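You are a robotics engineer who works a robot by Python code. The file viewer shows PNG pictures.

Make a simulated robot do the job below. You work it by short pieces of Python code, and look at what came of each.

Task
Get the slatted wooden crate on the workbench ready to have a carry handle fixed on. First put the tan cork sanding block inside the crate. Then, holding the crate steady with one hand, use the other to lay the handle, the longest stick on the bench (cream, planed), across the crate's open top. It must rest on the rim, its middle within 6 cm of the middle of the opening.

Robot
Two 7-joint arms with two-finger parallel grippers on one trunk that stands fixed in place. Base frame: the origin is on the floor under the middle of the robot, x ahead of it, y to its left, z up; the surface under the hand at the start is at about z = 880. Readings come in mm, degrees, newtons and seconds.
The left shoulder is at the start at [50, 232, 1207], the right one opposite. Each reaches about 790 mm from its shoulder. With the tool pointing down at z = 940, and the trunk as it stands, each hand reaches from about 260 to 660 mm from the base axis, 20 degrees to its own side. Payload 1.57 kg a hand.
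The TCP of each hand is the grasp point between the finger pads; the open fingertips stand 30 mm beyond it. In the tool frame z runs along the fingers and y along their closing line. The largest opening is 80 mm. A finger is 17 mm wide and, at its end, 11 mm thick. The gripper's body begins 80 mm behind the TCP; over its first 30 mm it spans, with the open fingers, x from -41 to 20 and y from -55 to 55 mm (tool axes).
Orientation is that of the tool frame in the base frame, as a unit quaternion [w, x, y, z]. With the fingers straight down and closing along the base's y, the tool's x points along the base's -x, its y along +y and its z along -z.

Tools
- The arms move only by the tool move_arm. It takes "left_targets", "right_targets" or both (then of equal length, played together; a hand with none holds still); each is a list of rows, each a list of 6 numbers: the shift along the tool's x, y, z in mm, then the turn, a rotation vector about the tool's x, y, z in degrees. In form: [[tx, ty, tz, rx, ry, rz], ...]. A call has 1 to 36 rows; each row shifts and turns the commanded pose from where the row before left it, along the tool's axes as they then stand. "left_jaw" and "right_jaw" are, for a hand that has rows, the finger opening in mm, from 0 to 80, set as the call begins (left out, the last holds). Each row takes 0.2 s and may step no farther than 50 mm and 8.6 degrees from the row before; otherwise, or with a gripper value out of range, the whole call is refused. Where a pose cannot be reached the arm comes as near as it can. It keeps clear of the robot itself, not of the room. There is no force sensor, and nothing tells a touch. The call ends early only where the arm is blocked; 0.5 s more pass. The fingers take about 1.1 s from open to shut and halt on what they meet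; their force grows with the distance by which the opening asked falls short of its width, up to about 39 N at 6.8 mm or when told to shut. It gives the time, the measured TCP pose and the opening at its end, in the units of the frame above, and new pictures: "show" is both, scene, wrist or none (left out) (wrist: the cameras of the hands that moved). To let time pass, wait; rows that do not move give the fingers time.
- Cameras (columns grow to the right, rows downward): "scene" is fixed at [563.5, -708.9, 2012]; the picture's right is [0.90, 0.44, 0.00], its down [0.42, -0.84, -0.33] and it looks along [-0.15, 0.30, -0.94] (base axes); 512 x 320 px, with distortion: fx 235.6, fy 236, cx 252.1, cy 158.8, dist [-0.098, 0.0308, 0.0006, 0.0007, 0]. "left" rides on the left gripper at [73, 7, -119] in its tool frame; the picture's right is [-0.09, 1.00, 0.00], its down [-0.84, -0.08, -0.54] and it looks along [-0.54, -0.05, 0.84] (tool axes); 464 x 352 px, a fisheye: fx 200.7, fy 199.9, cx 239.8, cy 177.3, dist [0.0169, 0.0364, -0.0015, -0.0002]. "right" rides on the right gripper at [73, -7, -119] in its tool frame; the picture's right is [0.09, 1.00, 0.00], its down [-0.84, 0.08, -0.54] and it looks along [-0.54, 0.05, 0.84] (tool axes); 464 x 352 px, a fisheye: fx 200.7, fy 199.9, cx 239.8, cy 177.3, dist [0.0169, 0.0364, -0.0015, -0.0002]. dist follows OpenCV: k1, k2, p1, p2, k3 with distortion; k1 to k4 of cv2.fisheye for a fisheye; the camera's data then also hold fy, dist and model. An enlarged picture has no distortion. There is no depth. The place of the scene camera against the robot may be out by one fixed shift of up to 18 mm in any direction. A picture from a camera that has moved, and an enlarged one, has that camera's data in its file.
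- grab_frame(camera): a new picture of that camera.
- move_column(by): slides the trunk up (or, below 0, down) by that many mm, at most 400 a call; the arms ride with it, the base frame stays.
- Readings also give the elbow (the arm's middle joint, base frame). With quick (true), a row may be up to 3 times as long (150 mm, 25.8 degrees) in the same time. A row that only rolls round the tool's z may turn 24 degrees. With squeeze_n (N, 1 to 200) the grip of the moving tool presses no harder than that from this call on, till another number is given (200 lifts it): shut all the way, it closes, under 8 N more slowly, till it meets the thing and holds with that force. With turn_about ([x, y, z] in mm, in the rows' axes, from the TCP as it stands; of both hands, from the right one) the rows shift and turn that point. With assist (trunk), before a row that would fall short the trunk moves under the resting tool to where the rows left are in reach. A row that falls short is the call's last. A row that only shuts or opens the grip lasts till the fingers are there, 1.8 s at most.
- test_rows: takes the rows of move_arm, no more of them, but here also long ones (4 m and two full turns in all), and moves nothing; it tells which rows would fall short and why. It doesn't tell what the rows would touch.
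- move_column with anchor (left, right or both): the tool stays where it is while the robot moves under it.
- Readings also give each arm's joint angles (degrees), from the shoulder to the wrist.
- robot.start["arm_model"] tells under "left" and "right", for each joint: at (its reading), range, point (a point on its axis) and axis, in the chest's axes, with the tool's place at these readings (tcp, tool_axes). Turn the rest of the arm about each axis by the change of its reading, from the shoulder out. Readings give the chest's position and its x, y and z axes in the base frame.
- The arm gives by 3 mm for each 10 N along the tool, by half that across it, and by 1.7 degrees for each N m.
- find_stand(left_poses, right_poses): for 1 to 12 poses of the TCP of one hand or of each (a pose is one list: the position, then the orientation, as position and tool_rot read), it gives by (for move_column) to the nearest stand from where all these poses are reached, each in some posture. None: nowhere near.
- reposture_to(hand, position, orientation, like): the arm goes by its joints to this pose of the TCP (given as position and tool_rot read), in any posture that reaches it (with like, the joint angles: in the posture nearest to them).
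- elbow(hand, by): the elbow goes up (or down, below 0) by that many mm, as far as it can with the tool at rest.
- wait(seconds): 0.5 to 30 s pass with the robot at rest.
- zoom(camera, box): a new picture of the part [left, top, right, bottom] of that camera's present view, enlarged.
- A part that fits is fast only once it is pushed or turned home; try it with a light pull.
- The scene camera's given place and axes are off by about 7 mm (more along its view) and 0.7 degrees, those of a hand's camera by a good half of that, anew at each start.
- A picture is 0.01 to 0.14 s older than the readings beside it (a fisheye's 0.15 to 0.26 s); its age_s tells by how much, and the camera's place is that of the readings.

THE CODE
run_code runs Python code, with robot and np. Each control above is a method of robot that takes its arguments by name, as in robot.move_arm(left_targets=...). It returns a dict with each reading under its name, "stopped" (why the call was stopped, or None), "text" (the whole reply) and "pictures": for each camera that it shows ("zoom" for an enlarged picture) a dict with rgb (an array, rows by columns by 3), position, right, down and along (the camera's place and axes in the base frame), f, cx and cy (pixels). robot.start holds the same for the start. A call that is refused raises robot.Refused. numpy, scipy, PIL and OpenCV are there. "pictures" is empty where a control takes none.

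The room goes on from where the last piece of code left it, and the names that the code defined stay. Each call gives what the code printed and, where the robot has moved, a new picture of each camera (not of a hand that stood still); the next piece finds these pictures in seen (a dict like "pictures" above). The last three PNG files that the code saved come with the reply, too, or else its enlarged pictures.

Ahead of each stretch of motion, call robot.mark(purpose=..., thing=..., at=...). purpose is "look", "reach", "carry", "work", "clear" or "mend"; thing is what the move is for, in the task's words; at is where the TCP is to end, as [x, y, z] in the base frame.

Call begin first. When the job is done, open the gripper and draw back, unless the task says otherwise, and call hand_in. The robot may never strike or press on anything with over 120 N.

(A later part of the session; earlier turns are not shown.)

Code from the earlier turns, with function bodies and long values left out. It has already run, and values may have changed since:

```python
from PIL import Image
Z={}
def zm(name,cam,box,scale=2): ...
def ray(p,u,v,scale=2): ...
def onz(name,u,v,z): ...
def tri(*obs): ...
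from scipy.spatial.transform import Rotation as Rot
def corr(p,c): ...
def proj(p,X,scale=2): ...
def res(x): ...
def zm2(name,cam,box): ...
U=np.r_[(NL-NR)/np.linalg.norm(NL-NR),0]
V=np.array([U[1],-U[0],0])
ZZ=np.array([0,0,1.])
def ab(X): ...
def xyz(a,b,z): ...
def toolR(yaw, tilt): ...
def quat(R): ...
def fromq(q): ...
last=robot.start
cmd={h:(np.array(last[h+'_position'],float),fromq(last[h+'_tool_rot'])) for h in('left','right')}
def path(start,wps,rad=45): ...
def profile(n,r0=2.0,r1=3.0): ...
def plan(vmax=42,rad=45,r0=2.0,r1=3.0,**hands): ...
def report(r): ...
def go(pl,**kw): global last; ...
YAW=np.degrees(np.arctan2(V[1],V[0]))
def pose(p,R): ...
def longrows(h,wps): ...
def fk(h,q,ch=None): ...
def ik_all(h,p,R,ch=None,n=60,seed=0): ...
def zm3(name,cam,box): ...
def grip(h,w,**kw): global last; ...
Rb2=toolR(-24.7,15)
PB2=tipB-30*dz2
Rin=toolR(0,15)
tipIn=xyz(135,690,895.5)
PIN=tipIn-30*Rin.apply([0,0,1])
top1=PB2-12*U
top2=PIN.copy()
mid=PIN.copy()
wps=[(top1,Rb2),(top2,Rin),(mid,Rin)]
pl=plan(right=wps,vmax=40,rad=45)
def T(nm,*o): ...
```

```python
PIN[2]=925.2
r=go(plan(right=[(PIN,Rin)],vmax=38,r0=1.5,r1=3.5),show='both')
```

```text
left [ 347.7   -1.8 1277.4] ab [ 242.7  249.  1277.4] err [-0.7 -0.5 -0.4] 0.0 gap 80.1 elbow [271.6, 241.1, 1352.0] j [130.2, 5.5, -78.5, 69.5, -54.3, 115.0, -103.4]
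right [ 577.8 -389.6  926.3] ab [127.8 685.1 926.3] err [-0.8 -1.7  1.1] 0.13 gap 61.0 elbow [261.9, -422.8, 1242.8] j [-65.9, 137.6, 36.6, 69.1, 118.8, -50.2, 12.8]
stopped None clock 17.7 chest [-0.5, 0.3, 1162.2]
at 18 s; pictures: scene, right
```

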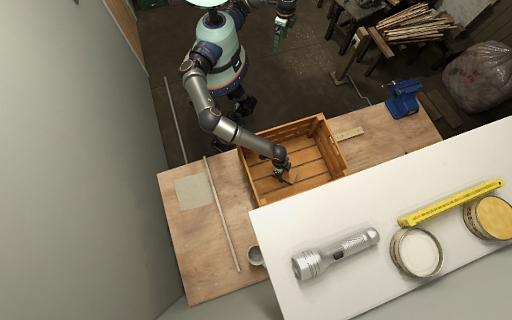

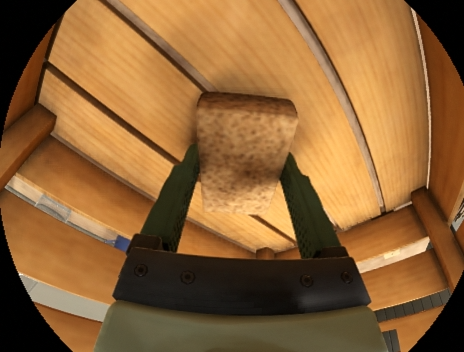

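```python
Rs_=toolR(YAW,18);tipS=xyz(-203,750,885.5);PS=tipS-30*Rs_.apply([0,0,1])
RL=toolR(YAW,50)*Rot.from_euler('z',180,degrees=True);tipL=xyz(351,603,1067);PL=tipL-30*RL.apply([0,0,1])
up=PIN+[0,0,0];up[2]=1160
ov=PS.copy();ov[2]=1160
pre=PS.copy();pre[2]=985
preL=PL-15*V+[0,0,55]
wr=[(up,Rin),(ov,Rs_),(pre,Rs_)];wl=[(preL,RL)]
pl=plan(right=wr,left=wl,vmax=44,rad=50)
print(len(pl[0]['right_targets']),np.abs(np.linalg.norm(np.array(pl[0]['left_targets'])[:,3:],axis=1)).max())
print(robot.test_rows(**pl[0])['text'].split('\n')[0])
print(robot.test_rows(left_targets=longrows('left',wl+[(PL,RL)]))['text'].split('\n')[0])
print(robot.test_rows(right_targets=longrows('right',wr+[(PS,Rs_),(ov,Rs_),(xyz(156,660,1165),Rs_),(xyz(156,660,1120),Rs_)]))['text'].split('\n')[0])
```

```text
21 7.391978449369246
every row is in reach
every row is in reach
every row is in reach
at 18 s; pictures: scene
```

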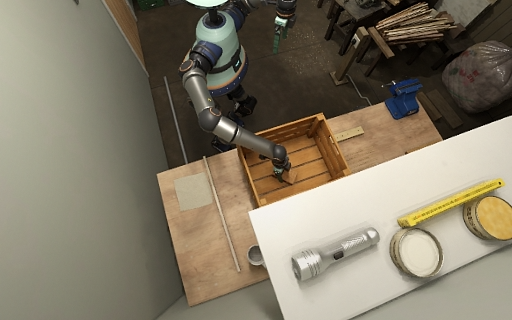

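```python
robot.mark(purpose='clear',thing='tan cork sanding block',at=[float(x) for x in up])
r=grip('right',78)
robot.mark(purpose='reach',thing='handle (right hand) and slatted wooden crate (left hand)',at=[float(x) for x in PS])
r=go(pl,left_jaw=42,show='both')
```

```text
left [ 348.    -1.8 1277.2] ab [ 242.9  249.2 1277.2] err [-0.4 -0.5 -0.6] 0.0 gap 80.1 elbow [271.6, 241.1, 1352.0] j [130.2, 5.5, -78.5, 69.5, -54.3, 115.0, -103.5]
right [ 577.9 -389.   923.1] ab [128.3 684.7 923.1] err [-0.7 -1.1 -2.1] 0.06 gap 77.9 elbow [264.8, -419.8, 1237.8] j [-66.2, 137.7, 36.5, 69.1, 118.7, -49.8, 13.0]
stopped None clock 18.2 chest [-0.3, 0.2, 1162.0]
left [ 647.9 -146.7 1141.9] ab [ 350.   564.6 1141.9] err [-1.  -0.4  0.6] 0.19 gap 41.7 elbow [320.1, 158.5, 1246.5] j [108.1, -11.1, -104.3, 36.0, -66.8, 44.4, 1.8]
right [ 385.8 -664.3  983.7] ab [-202.7  741.   983.7] err [ 0.4  0.  -1.3] 0.16 gap 77.9 elbow [72.1, -528.3, 1154.7] j [1.5, 87.8, 5.5, 75.1, 77.4, -80.5, 29.5]
stopped None clock 22.9 chest [-0.2, 0.2, 1162.2]
at 23 s; pictures: scene, right, left
```

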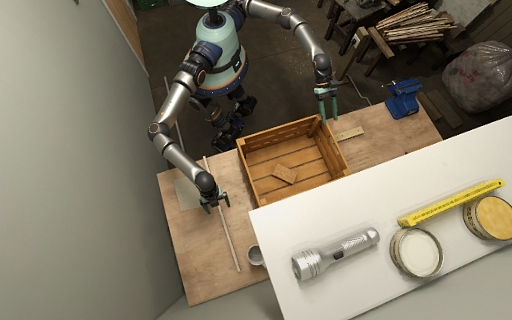

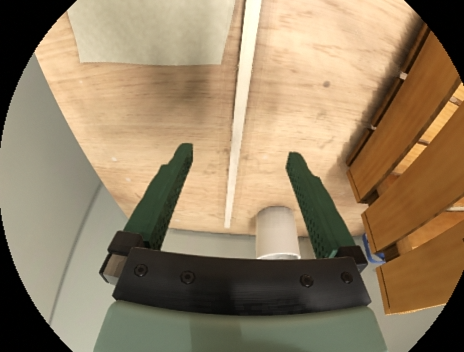

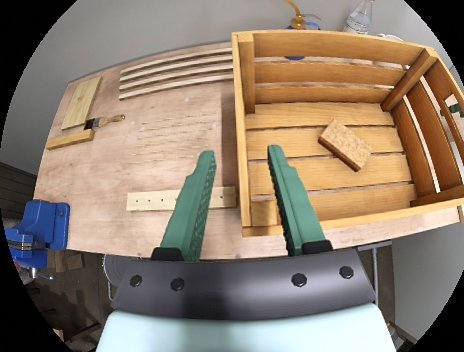

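```python
zm3('l5','left',[170,20,330,250])
zm3('l6','left',[90,0,330,130])
zm3('r11','right',[170,40,320,250])
```

```text
l5 320.3 208.0 333.9 (464, 464, 3) [ 0.2 -0.2 -1. ]
l6 249.9 305.1 443.5 (464, 464, 3) [ 0.2 -0.2 -1. ]
r11 371.5 218.8 315.3 (464, 464, 3) [ 0.6 -0.5 -0.6]
at 23 s; pictures: l5.png, l6.png, r11.png
```

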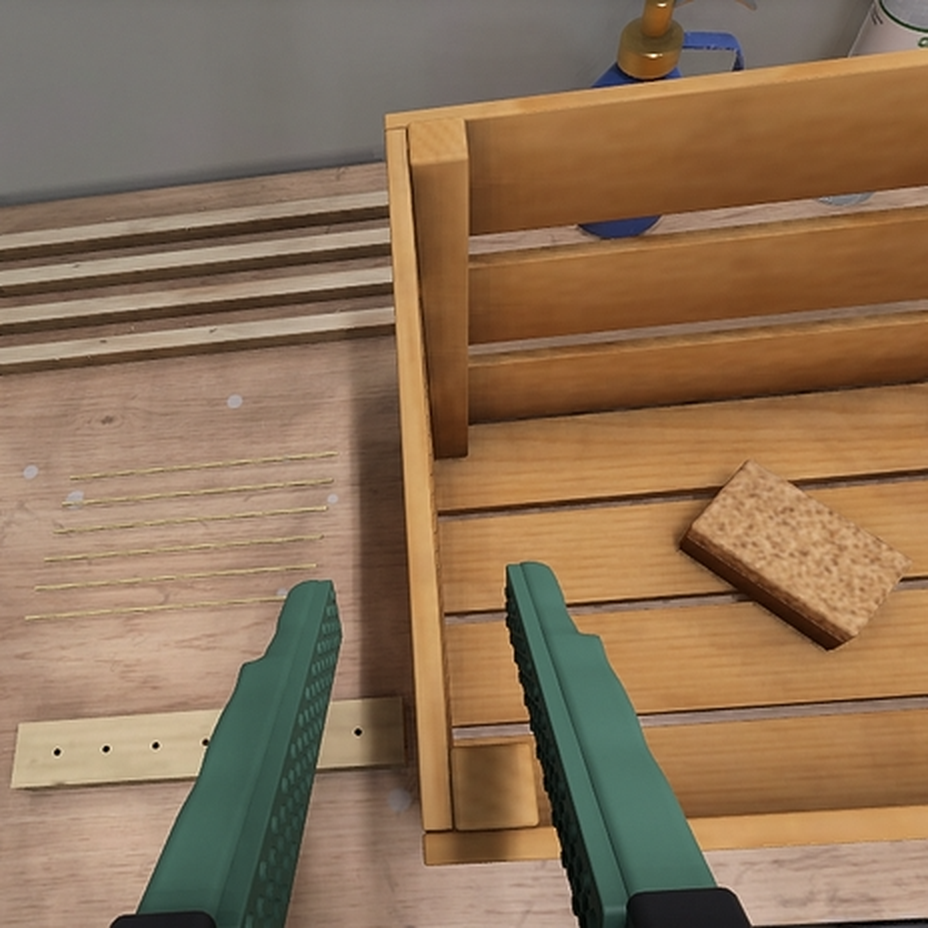

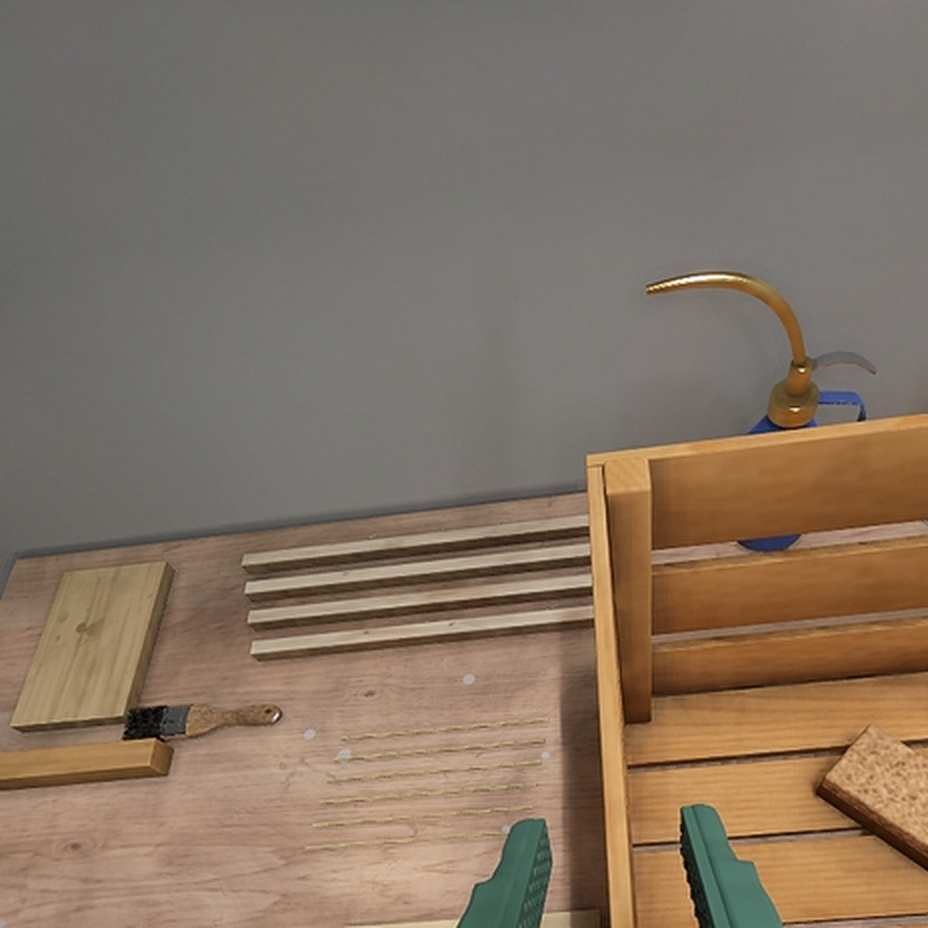

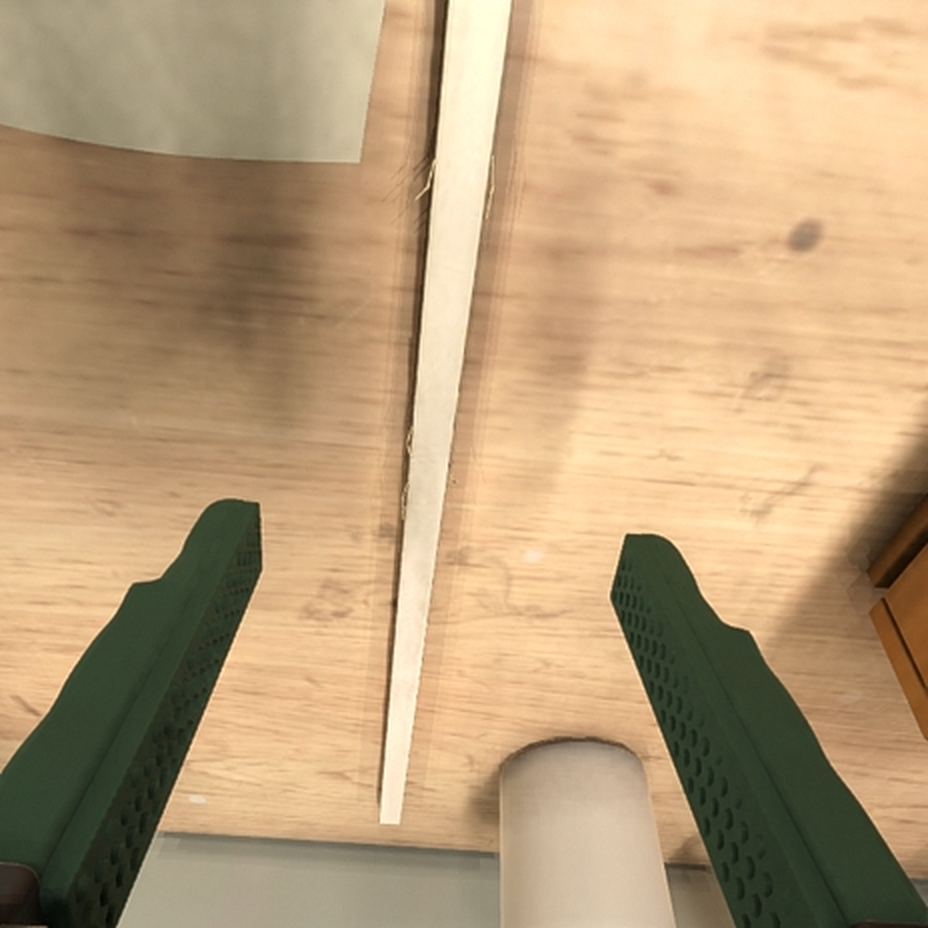

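```python
print('other sticks',[ab(onz('l6',*uv,895)) for uv in [(243,559),(246,587),(248,616),(251,646)]], 'other end a=334')
for uv in [(424,832),(452,830),(411,572),(442,570),(387,129),(406,128),(424,864),(530,742),(453,744)]:
    print(uv,ab(onz('l5',*uv,1086)))
p=np.array(last['left_position']);R=fromq(last['left_tool_rot'])
def ontool(n,u,v,p,R,zt=30):
    o,d=ray(Z[n],u,v);o=R.inv().apply(o-p);d=R.inv().apply(d);return o+d*(zt-o[2])/d[2]
print('left tips',[ontool('l5',*uv,p,R) for uv in [(331,581),(341,635),(507,565),(506,620)]])
T('NL',('l5',424,864),('s1',663,48));T('FL',('l5',386,115),('s1',837,400));T('post',('l5',530,742),('s1',645,97),('r9',651,733))
T('oil',('l6',795,405),('r3',300,447),('l3',800,490))
for uv in [(448,0),(511,0),(417,380),(461,380),(380,823),(400,823)]:
    print(uv,ab(onz('r11',*uv,893)))
p=np.array(last['right_position']);R=fromq(last['right_tool_rot'])
print('right tips',[ontool('r11',*uv,p,R) for uv in [(259,503),(261,570),(626,535),(611,595)]])
T('stick far',('r11',390,823),('s2',601,570),('r1',300,797),('l1',257,544))
T('knot',('r11',805,236),('r4',312,824),('s3',625,540))
T('cloth',('r11',360,162),('r5',343,712))
print(ab(onz('r11',805,236,880)),ab(onz('r4',312,824,880)),ab(onz('s3',625,540,880)))
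```

```text
other sticks [array([ 738.5, 1042. ,  895. ]), array([ 728.4, 1001.5,  895. ]), array([719.6, 961.7, 895. ]), array([709.9, 922.3, 895. ])] other end a=334
(424, 832) [ 354.1  530.6 1086. ]
(452, 830) [ 346.1  530.7 1086. ]
(411, 572) [ 353.2  612.3 1086. ]
(442, 570) [ 343.1  612.  1086. ]
(387, 129) [ 351.7  816.3 1086. ]
(406, 128) [ 343.8  815.4 1086. ]
(424, 864) [ 354.6  521.9 1086. ]
(530, 742) [ 321.4  554.3 1086. ]
(453, 744) [ 343.9  555.3 1086. ]
left tips [array([  6.1, -21.2,  30. ]), array([ -9.7, -21.1,  30. ]), array([ 6.3, 23.3, 30. ]), array([-9.3, 22.8, 30. ])]
NL [ 355.2  522.6 1087.2] [1.0, 1.0]
FL [ 351.4  818.9 1089.5] [0.2, 0.2]
post [ 323.2  555.2 1087.1] [2.0, 2.9, 1.0]
oil [ 181.5 1018.8  983.5] [0.8, 3.4, 3.4]
(448, 0) [-210.4  668.2  893. ]
(511, 0) [-198.5  667.   893. ]
(417, 380) [-210.6  749.5  893. ]
(461, 380) [-198.6  748.2  893. ]
(380, 823) [-211.8 1037.   893. ]
(400, 823) [-200.4 1035.2  893. ]
right tips [array([  5.9, -39.7,  30. ]), array([-10.6, -39.8,  30. ]), array([ 6.1, 41. , 30. ]), array([-9.3, 41.1, 30. ])]
stick far [-207.6 1025.8  894.9] [2.9, 1.5, 1.5, 2.0]
knot [-118.2  706.6  879.9] [0.8, 1.3, 1.5]
cloth [-228.   703.4  876.5] [0.3, 0.3]
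[-117.6  707.2  880. ] [-117.4  705.4  880. ] [-119.7  706.9  880. ]
at 23 s; pictures: none, as the robot has not moved
```

```python
tipS=xyz(-205.2,749.5,884.8);PS=tipS-30*Rs_.apply([0,0,1])
tipL=xyz(350.0,603,1067);PL=tipL-30*RL.apply([0,0,1])
pl=plan(right=[(PS,Rs_)],left=[(PL,RL)],vmax=24,r0=1.5,r1=2.5)
print(len(pl[0]['right_targets']),robot.test_rows(**pl[0])['text'].split('\n')[0])
ov=PS.copy();ov[2]=1165
print(robot.test_rows(right_targets=longrows('right',[(PS,Rs_),(ov,Rs_),(xyz(156,660,1165),Rs_),(xyz(156,660,1120),Rs_)]))['text'].split('\n')[0])
robot.mark(purpose='reach',thing='handle (right hand) and slatted wooden crate (left hand)',at=[float(x) for x in PS])
r=go(pl,right_jaw=36,show='both')
zm3('l7','left',[180,90,300,230])
zm3('r12','right',[180,90,300,230])
```

```text
5 every row is in reach
every row is in reach
left [ 658.9 -159.3 1086.6] ab [ 348.8  581.3 1086.6] err [ 0.  -1.8  0.3] 0.29 gap 41.7 elbow [326.6, 136.8, 1209.3] j [101.4, -15.3, -105.0, 29.4, -67.8, 41.0, -1.9]
right [ 383.5 -667.4  911.4] ab [-206.5  741.5  911.4] err [-0.  -1.8 -1.9] 0.06 gap 38.2 elbow [71.5, -523.4, 1110.1] j [-0.2, 80.2, 4.2, 74.2, 70.8, -75.2, 29.2]
stopped None clock 24.6 chest [-0.2, 0.1, 1159.9]
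l7 614.2 231.1 293.6 (464, 464, 3) [ 0.2 -0.2 -1. ]
r12 614.2 231.1 293.6 (464, 464, 3) [ 0.6 -0.5 -0.6]
at 25 s; pictures: scene, right, left, l7.png, r12.png
```

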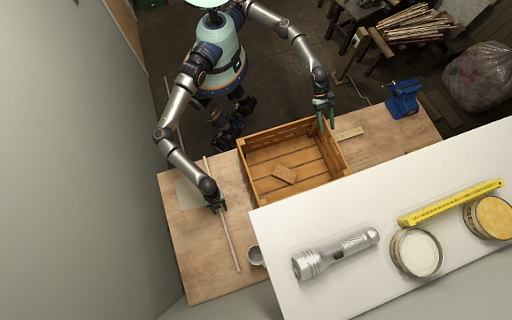

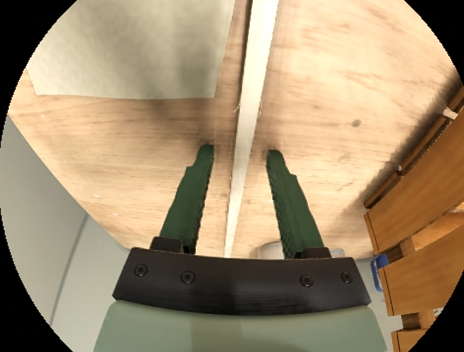

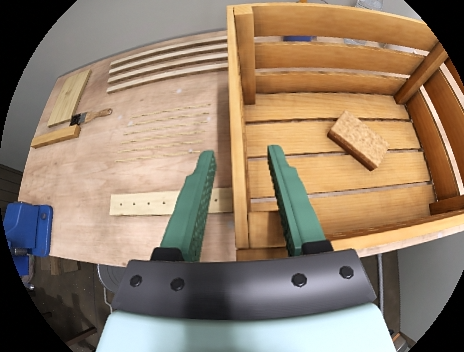

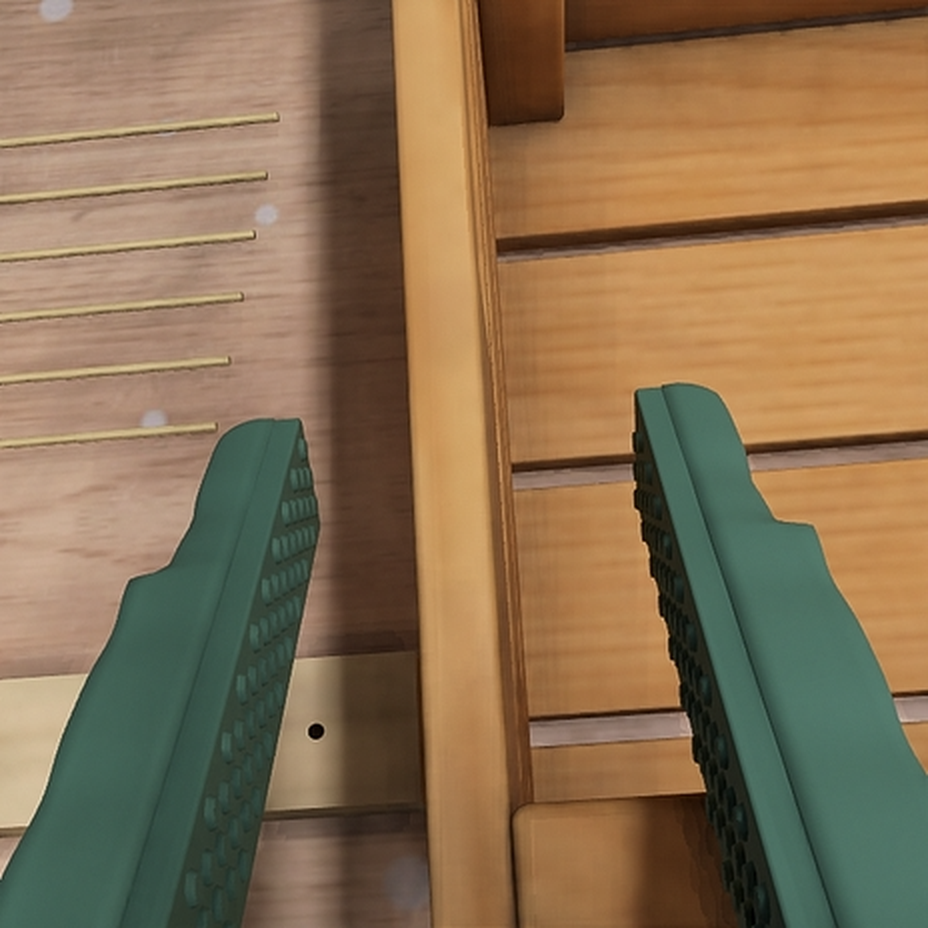

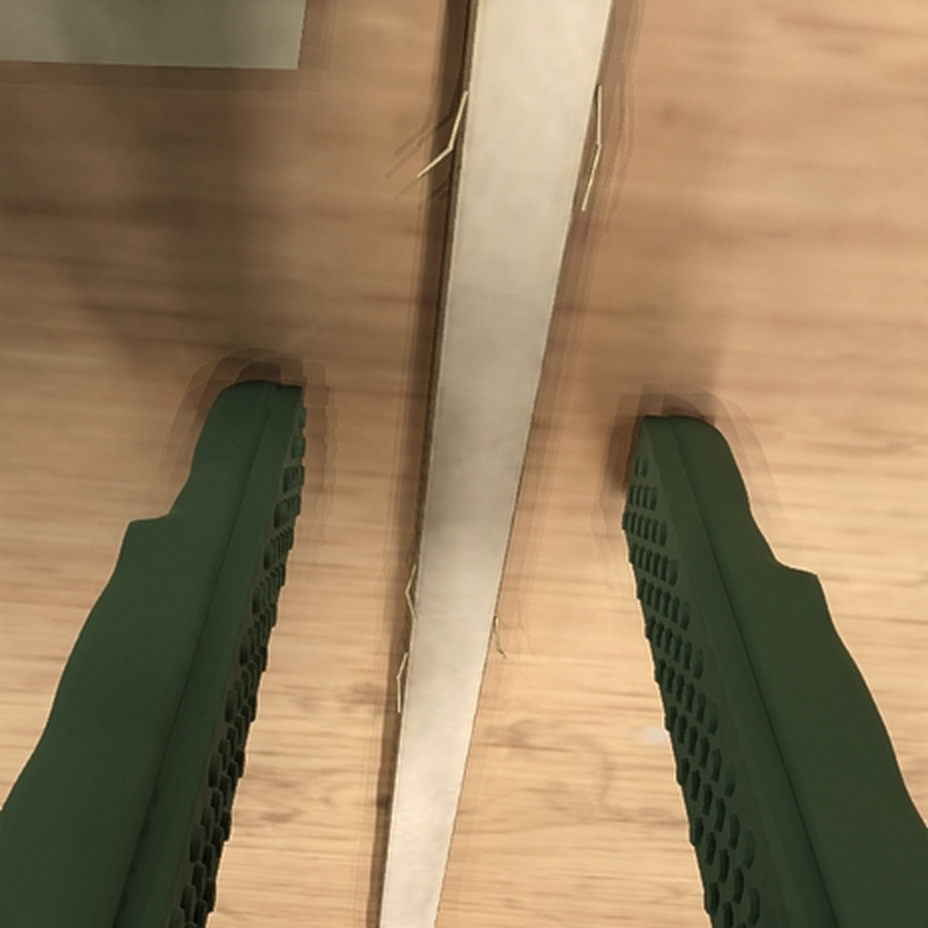

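```python
def shiftrow(h,dv):
    p,R=cmd[h];return [float(x) for x in R.inv().apply(dv)]+[0,0,0],(p+dv,R)
rl,el=shiftrow('left',1.6*U);rr,er=shiftrow('right',1.2*U+1.5*ZZ)
z6=[0]*6
robot.mark(purpose='reach',thing='slatted wooden crate (hold steady, left hand) and handle (right hand)',at=[float(x) for x in er[0]])
r=go(({'left_targets':[rl]+[z6]*4,'right_targets':[rr]+[z6]*4},{'left':el,'right':er}),left_jaw=0,right_jaw=3,squeeze_n=25,show='both')
```

```text
left [ 661.2 -157.  1086.2] ab [ 352.   581.3 1086.2] err [ 1.2 -0.6 -0.1] 0.28 gap 8.9 elbow [325.5, 138.0, 1206.4] j [101.2, -15.1, -104.4, 29.1, -67.4, 41.2, -3.0]
right [ 385.  -665.4  914.4] ab [-204.   741.2  914.4] err [ 0.6 -0.7 -0.4] 0.25 gap 11.1 elbow [71.4, -522.3, 1110.7] j [-0.2, 80.3, 4.3, 74.5, 70.8, -75.4, 29.5]
stopped None clock 26.3 chest [0.1, 0.1, 1159.9]
at 26 s; pictures: scene, right, left
```

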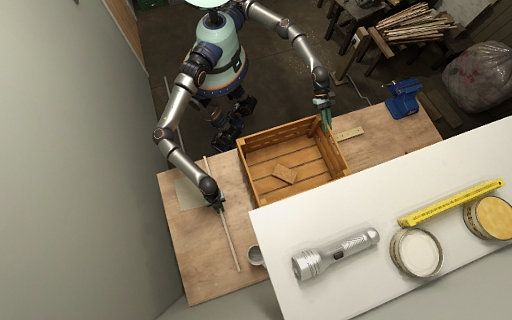

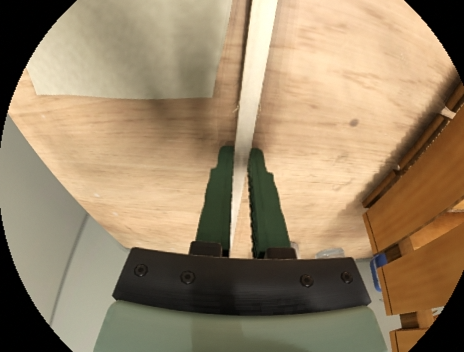

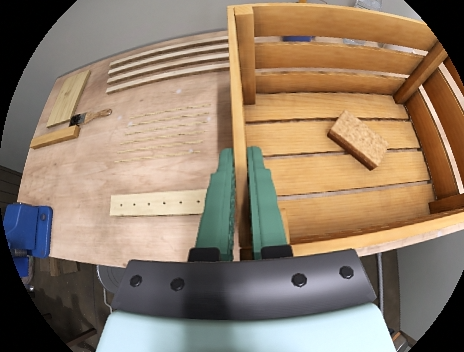

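```python
PLAY=xyz(155,662.7,1121)
robot.mark(purpose='carry',thing='handle',at=[float(x) for x in PLAY])
wps=[(xyz(-204,741,960),Rs_),(xyz(-200,712,1172),Rs_),(xyz(155,662.7,1172),Rs_),(xyz(155,662.7,1136),Rs_)]
pl=plan(right=wps,vmax=36,rad=45,r0=3,r1=3.5)
t=robot.test_rows(**pl[0])['text'].split('\n')[0];print(len(pl[0]['right_targets']),t)
print(robot.test_rows(**plan(right=wps+[(PLAY,Rs_),(PLAY+[0,0,60],Rs_)],vmax=45)[0])['text'].split('\n')[0])
if t.startswith('every'): r=go(pl,show='both')
```

```text
21 every row is in reach
every row is in reach
left [ 661.1 -157.  1086.2] ab [ 351.9  581.2 1086.2] err [ 1.1 -0.6 -0.1] 0.28 gap 8.8 elbow [327.2, 137.2, 1211.9] j [101.0, -14.9, -104.6, 29.5, -67.6, 40.8, -2.7]
right [ 582.3 -355.  1136.3] ab [ 155.6  664.  1136.3] err [ 1.3 -0.5  0.3] 0.25 gap 11.1 elbow [263.7, -388.6, 1297.7] j [-54.9, 145.2, 58.1, 60.5, 103.2, -87.5, 63.2]
stopped None clock 30.9 chest [0.7, 0.9, 1162.1]
at 31 s; pictures: scene, right
```

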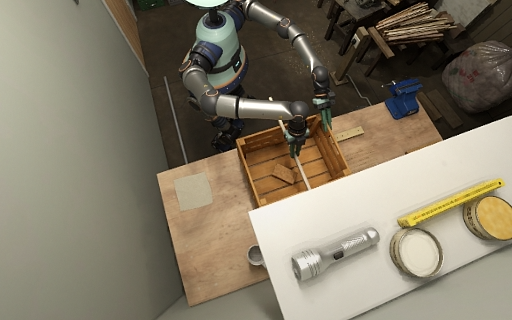

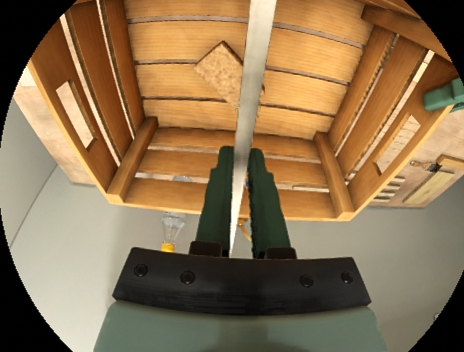

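```python
g=robot.grab_frame(camera='left');Image.fromarray(g['pictures']['left']['rgb']).resize((928,704),Image.LANCZOS).save('lf.png')
zm3('l8','left',[300,0,464,260])
zm3('s8','scene',[230,80,370,215])
```

```text
l8 163.1 114.0 349.7 (464, 464, 3) [ 0.2 -0.2 -1. ]
s8 542.3 141.4 187.3 (320, 512, 3) [-0.1  0.3 -0.9]
at 31 s; pictures: lf.png, l8.png, s8.png
```

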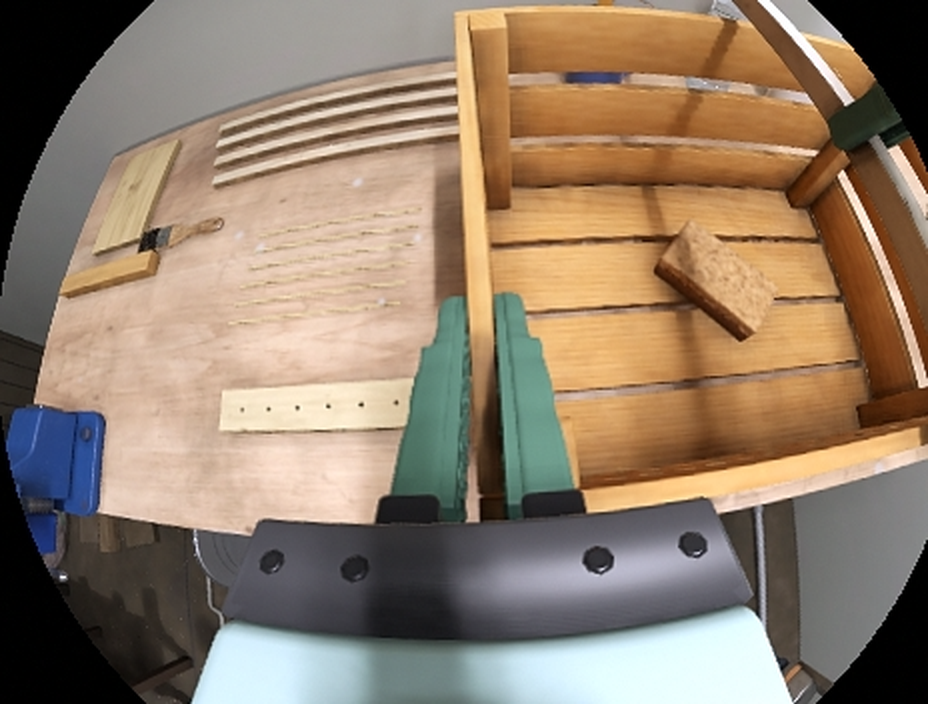

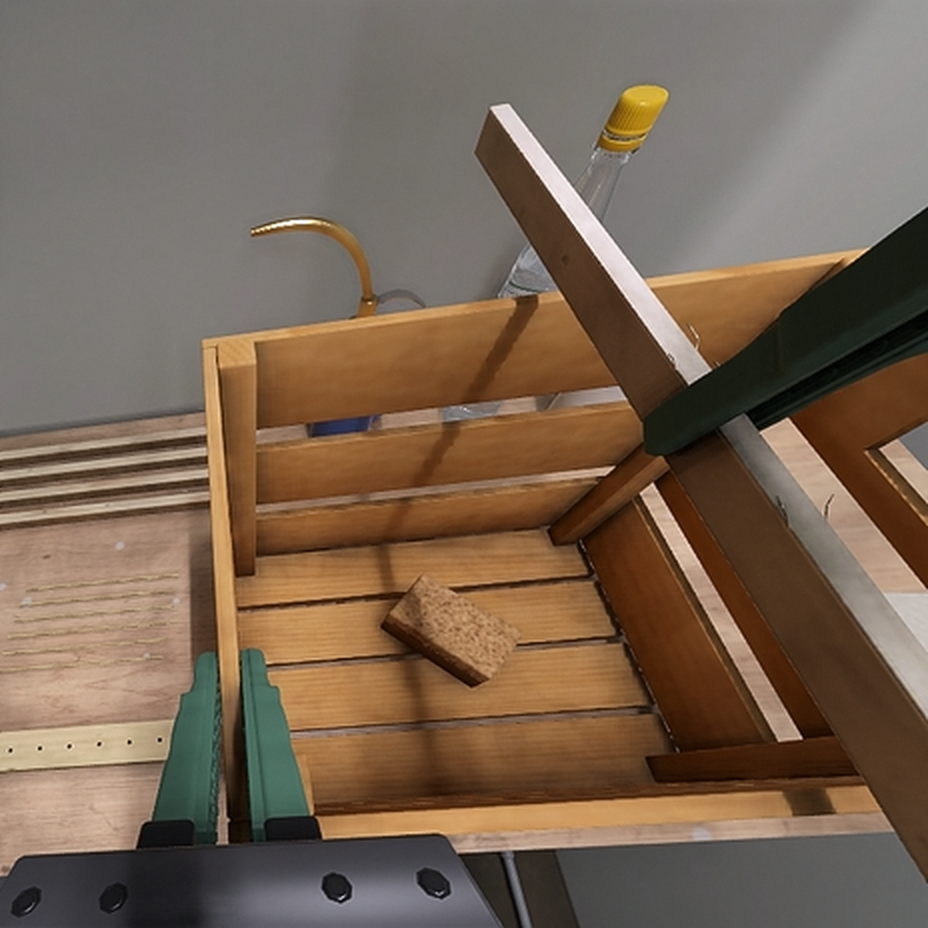

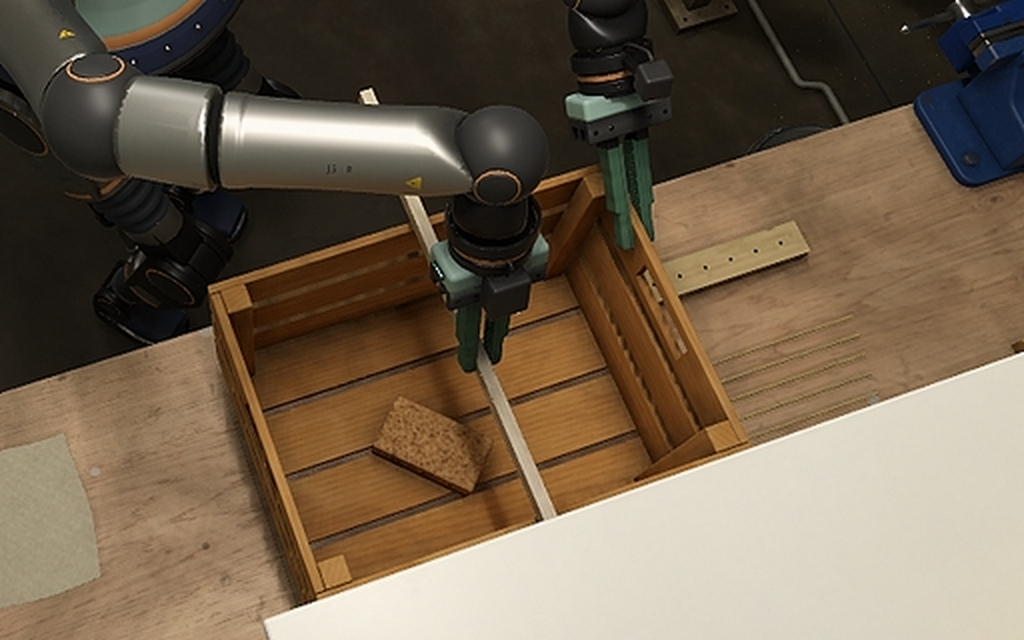

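```python
def ona(n,u,v,a):
    o,d=ray(Z[n],u,v);return ab(o+d*(a-o@U)/(d@U))
print('bottom edge',[ona('l8',*uv,161.3) for uv in [(475,151),(560,289),(645,424),(760,612),(927,880)]])
print('top edge',[ona('l8',*uv,161.3) for uv in [(491,107),(690,386),(721,429),(927,718)]])
print('far rim',[ab(onz('l8',*uv,1086.5)) for uv in [(203,340),(555,289),(860,251)]],'near rim',[ab(onz('l8',*uv,1086.5)) for uv in [(330,838),(880,812)]])
print('near end',ab(onz('s8',366,90,1120)))
print([ab(onz('s8',*uv,1086.5)) for uv in [(209,286),(591,166),(749,443)]])
```

```text
bottom edge [array([ 161.3,  940.9, 1106.5]), array([ 161.3,  783.8, 1105.1]), array([ 161.3,  682.3, 1104.5]), array([ 161.3,  588.6, 1103.4]), array([ 161.3,  503.6, 1102.9])]
top edge [array([ 161.3,  939.5, 1121.3]), array([ 161.3,  680.4, 1119.3]), array([ 161.3,  656.6, 1119.1]), array([ 161.3,  546.1, 1118.2])]
far rim [array([ 352.9,  823.6, 1086.5]), array([ 133.8,  825.1, 1086.5]), array([ -35.8,  820.4, 1086.5])] near rim [array([ 318.7,  521.9, 1086.5]), array([ 136.3,  519.4, 1086.5])]
near end [ 155.3  395.3 1120. ]
[array([ -42.5,  521.6, 1086.5]), array([ 336.9,  523.5, 1086.5]), array([ 352.4,  816.4, 1086.5])]
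at 31 s; pictures: none, as the robot has not moved
```

```python
PLAY=xyz(155,662.7,1120.0)
r=go(plan(right=[(PLAY,Rs_)],vmax=8,r0=1,r1=2.5),show='both')
zm3('l9','left',[300,0,464,260])
zm3('r13','right',[160,130,320,260])
```

```text
left [ 661.1 -157.  1086.2] ab [ 351.9  581.2 1086.2] err [ 1.1 -0.6 -0.1] 0.28 gap 8.8 elbow [323.7, 137.6, 1210.6] j [100.9, -15.0, -104.6, 29.4, -67.6, 40.8, -2.8]
right [ 581.5 -354.4 1123.9] ab [ 155.4  663.  1123.9] err [0.5 0.1 3.9] 0.21 gap 11.1 elbow [260.7, -389.3, 1292.9] j [-55.5, 144.3, 57.7, 62.6, 102.7, -85.8, 64.5]
stopped None clock 31.6 chest [0.6, 1.0, 1162.2]
l9 163.1 114.0 349.7 (464, 464, 3) [ 0.2 -0.2 -1. ]
r13 522.4 231.2 177.7 (464, 464, 3) [ 0.6 -0.5 -0.6]
at 32 s; pictures: scene, right, l9.png, r13.png
```

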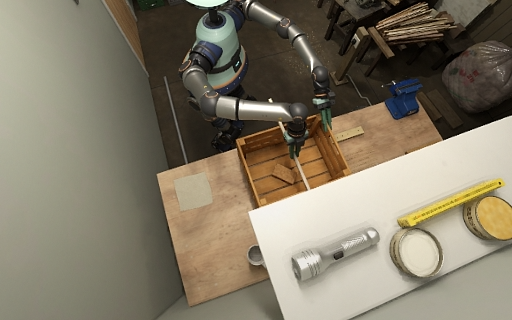

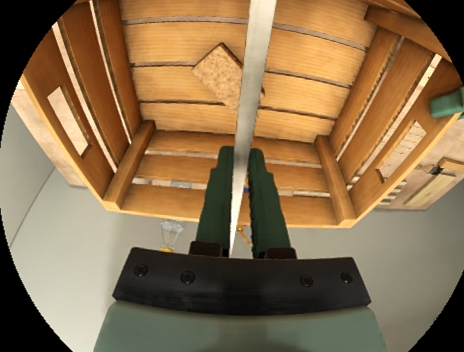

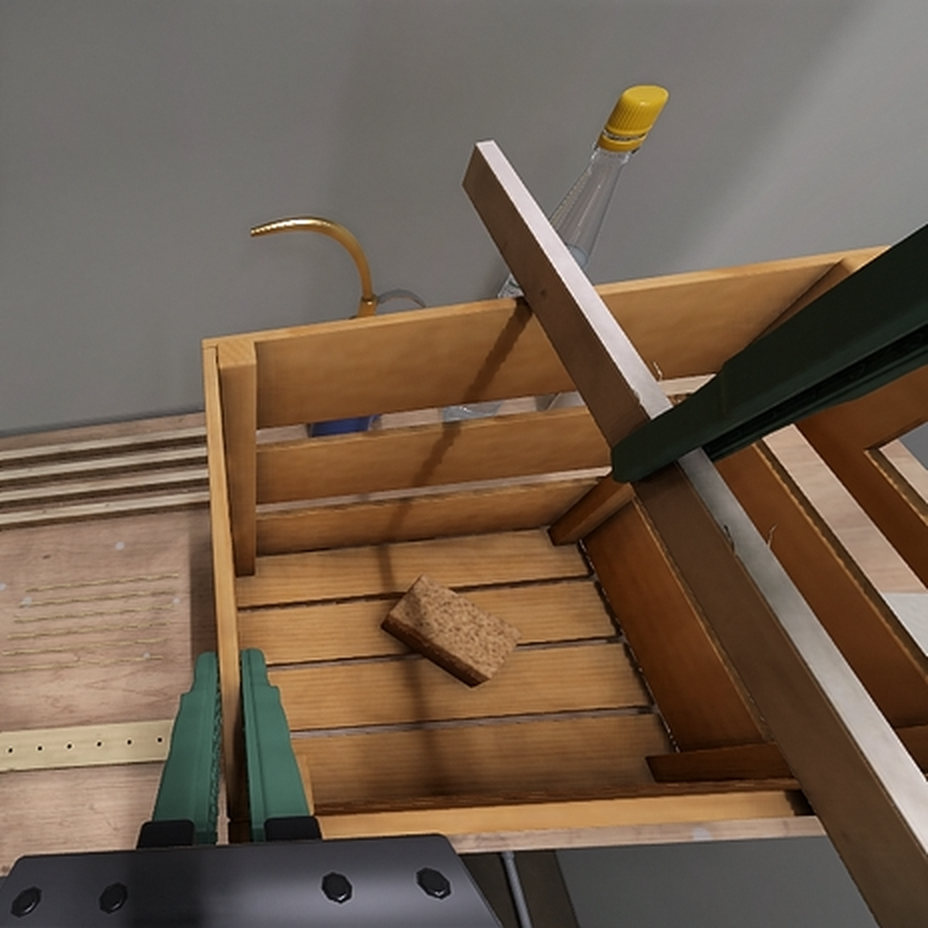

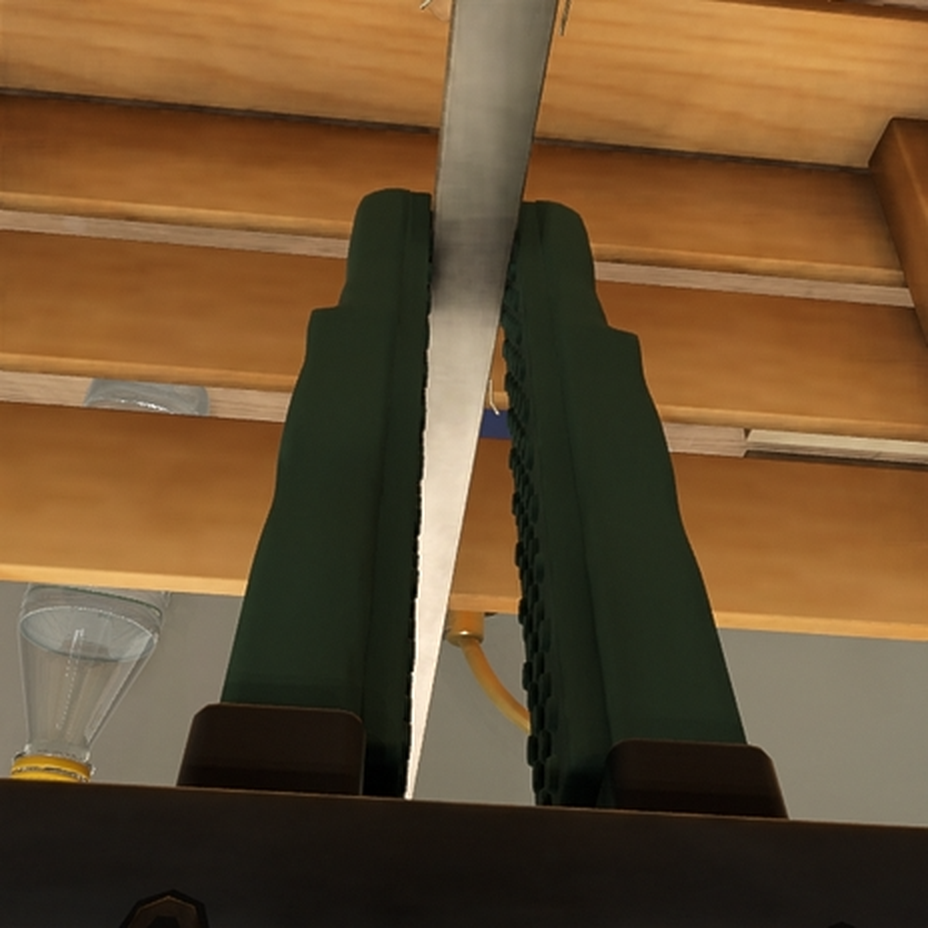

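```python
away=xyz(110,590,1215)
robot.mark(purpose='clear',thing='handle',at=[float(x) for x in away])
pl=plan(right=[(xyz(155,655,1165),Rs_),(away,Rs_)],vmax=30,rad=25,r0=2,r1=2.5)
t=robot.test_rows(**pl[0])['text'].split('\n')[0];print(t)
if not t.startswith('every'):
    for cand in [xyz(155,630,1190),xyz(100,640,1200),xyz(80,620,1210),xyz(120,640,1185)]:
        pl=plan(right=[(xyz(155,655,1160),Rs_),(cand,Rs_)],vmax=30,rad=25,r0=2,r1=2.5)
        t=robot.test_rows(**pl[0])['text'].split('\n')[0];print(ab(cand),t)
        if t.startswith('every'):away=cand;robot.mark(purpose='clear',thing='handle',at=[float(x) for x in away]);break
if t.startswith('every'):
    r=grip('right',45)
    r=go(pl,show='both')
    zm3('l10','left',[300,0,464,260])
    zm3('s9','scene',[230,80,370,215])
```

```text
every row is in reach
left [ 661.1 -157.  1086.2] ab [ 351.9  581.2 1086.2] err [ 1.1 -0.6 -0.1] 0.28 gap 8.8 elbow [324.4, 138.1, 1210.3] j [101.0, -14.9, -104.6, 29.5, -67.6, 40.8, -2.7]
right [ 580.2 -355.2 1120. ] ab [ 154.   662.6 1120. ] err [-0.8 -0.7  0. ] 0.21 gap 45.2 elbow [261.7, -392.0, 1289.2] j [-55.6, 144.0, 57.5, 63.3, 102.5, -85.5, 64.9]
stopped None clock 32.4 chest [0.7, 0.9, 1162.0]
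left [ 661.  -156.9 1086.2] ab [ 351.9  581.1 1086.2] err [ 1.  -0.5 -0.1] 0.39 gap 8.8 elbow [324.6, 138.4, 1209.9] j [101.1, -14.9, -104.5, 29.4, -67.6, 40.9, -2.8]
right [ 496.6 -335.7 1215.3] ab [ 109.2  589.4 1215.3] err [-1.  -0.1  0.3] 0.3 gap 45.2 elbow [209.5, -415.4, 1332.1] j [-39.9, 138.5, 60.6, 77.2, 105.7, -99.0, 71.2]
stopped None clock 34.2 chest [0.1, 1.1, 1160.5]
l10 163.1 114.0 349.7 (464, 464, 3) [ 0.2 -0.2 -1. ]
s9 542.3 141.4 187.3 (320, 512, 3) [-0.1  0.3 -0.9]
at 34 s; pictures: scene, right, l10.png, s9.png
```

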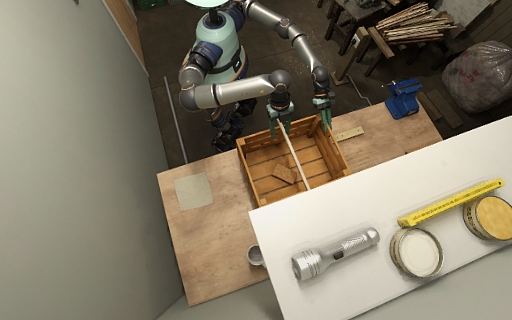

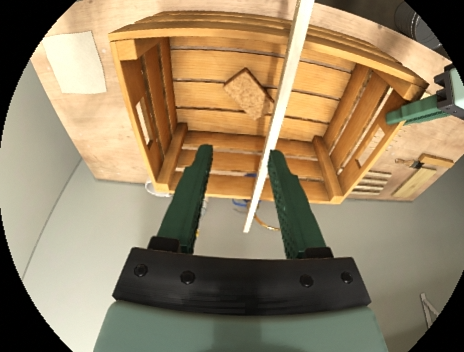

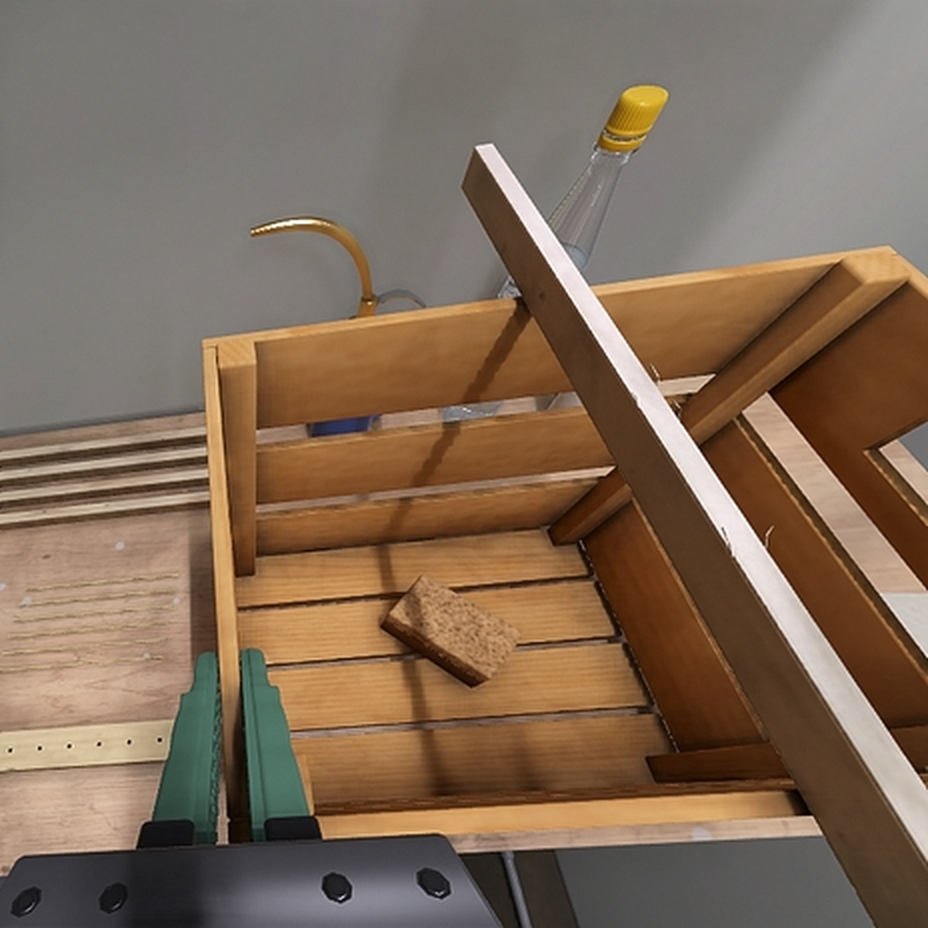

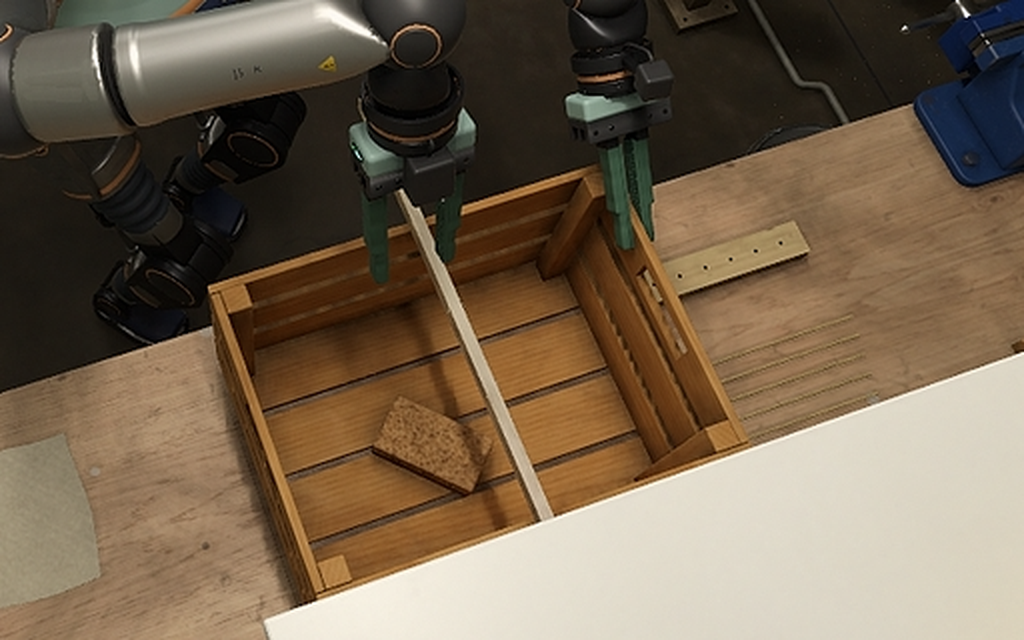

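```python
p0=cmd['left'][0];awayL=p0-85*V+[0,0,115]+15*U
robot.mark(purpose='clear',thing='slatted wooden crate',at=[float(x) for x in awayL])
pl=plan(left=[(p0-12*V+[0,0,48],RL),(awayL,RL)],vmax=32,rad=22,r0=2,r1=2.5)
t=robot.test_rows(**pl[0])['text'].split('\n')[0];print(t)
if t.startswith('every'):
    r=grip('left',45)
    r=go(pl,show='both')
    zm3('l11','left',[200,20,464,290])
    zm3('s10','scene',[230,80,370,215])
    zm3('r14','right',[90,0,440,260])
```

```text
every row is in reach
left [ 660.8 -157.1 1086.1] ab [ 351.7  581.1 1086.1] err [ 0.8 -0.7 -0.2] 0.12 gap 45.1 elbow [325.2, 134.9, 1209.3] j [101.2, -15.0, -105.0, 29.7, -67.9, 40.8, -1.6]
right [ 496.8 -335.6 1215.3] ab [ 109.4  589.5 1215.3] err [-0.8 -0.   0.3] 0.21 gap 45.2 elbow [209.5, -415.4, 1332.1] j [-40.0, 138.6, 60.6, 77.1, 105.7, -99.0, 71.2]
stopped None clock 35.0 chest [-0.1, 1.1, 1160.5]
left [ 608.6  -86.6 1202.9] ab [ 365.3  494.4 1202.9] err [-1.3 -0.5  1.6] 0.23 gap 45.1 elbow [309.3, 242.4, 1305.0] j [120.4, 5.5, -106.7, 61.1, -65.9, 44.3, 11.2]
right [ 496.8 -335.6 1215.2] ab [ 109.4  589.5 1215.2] err [-0.8 -0.   0.2] 0.21 gap 45.2 elbow [207.6, -412.8, 1333.4] j [-40.1, 138.4, 60.6, 77.3, 105.6, -98.8, 71.3]
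stopped None clock 36.9 chest [-0.0, -0.7, 1161.8]
l11 108.2 231.8 231.8 (464, 464, 3) [ 0.2 -0.2 -1. ]
s10 542.3 141.4 187.3 (320, 512, 3) [-0.1  0.3 -0.9]
r14 137.8 168.2 295.4 (464, 464, 3) [ 0.6 -0.5 -0.6]
at 37 s; pictures: scene, left, l11.png, s10.png, r14.png
```

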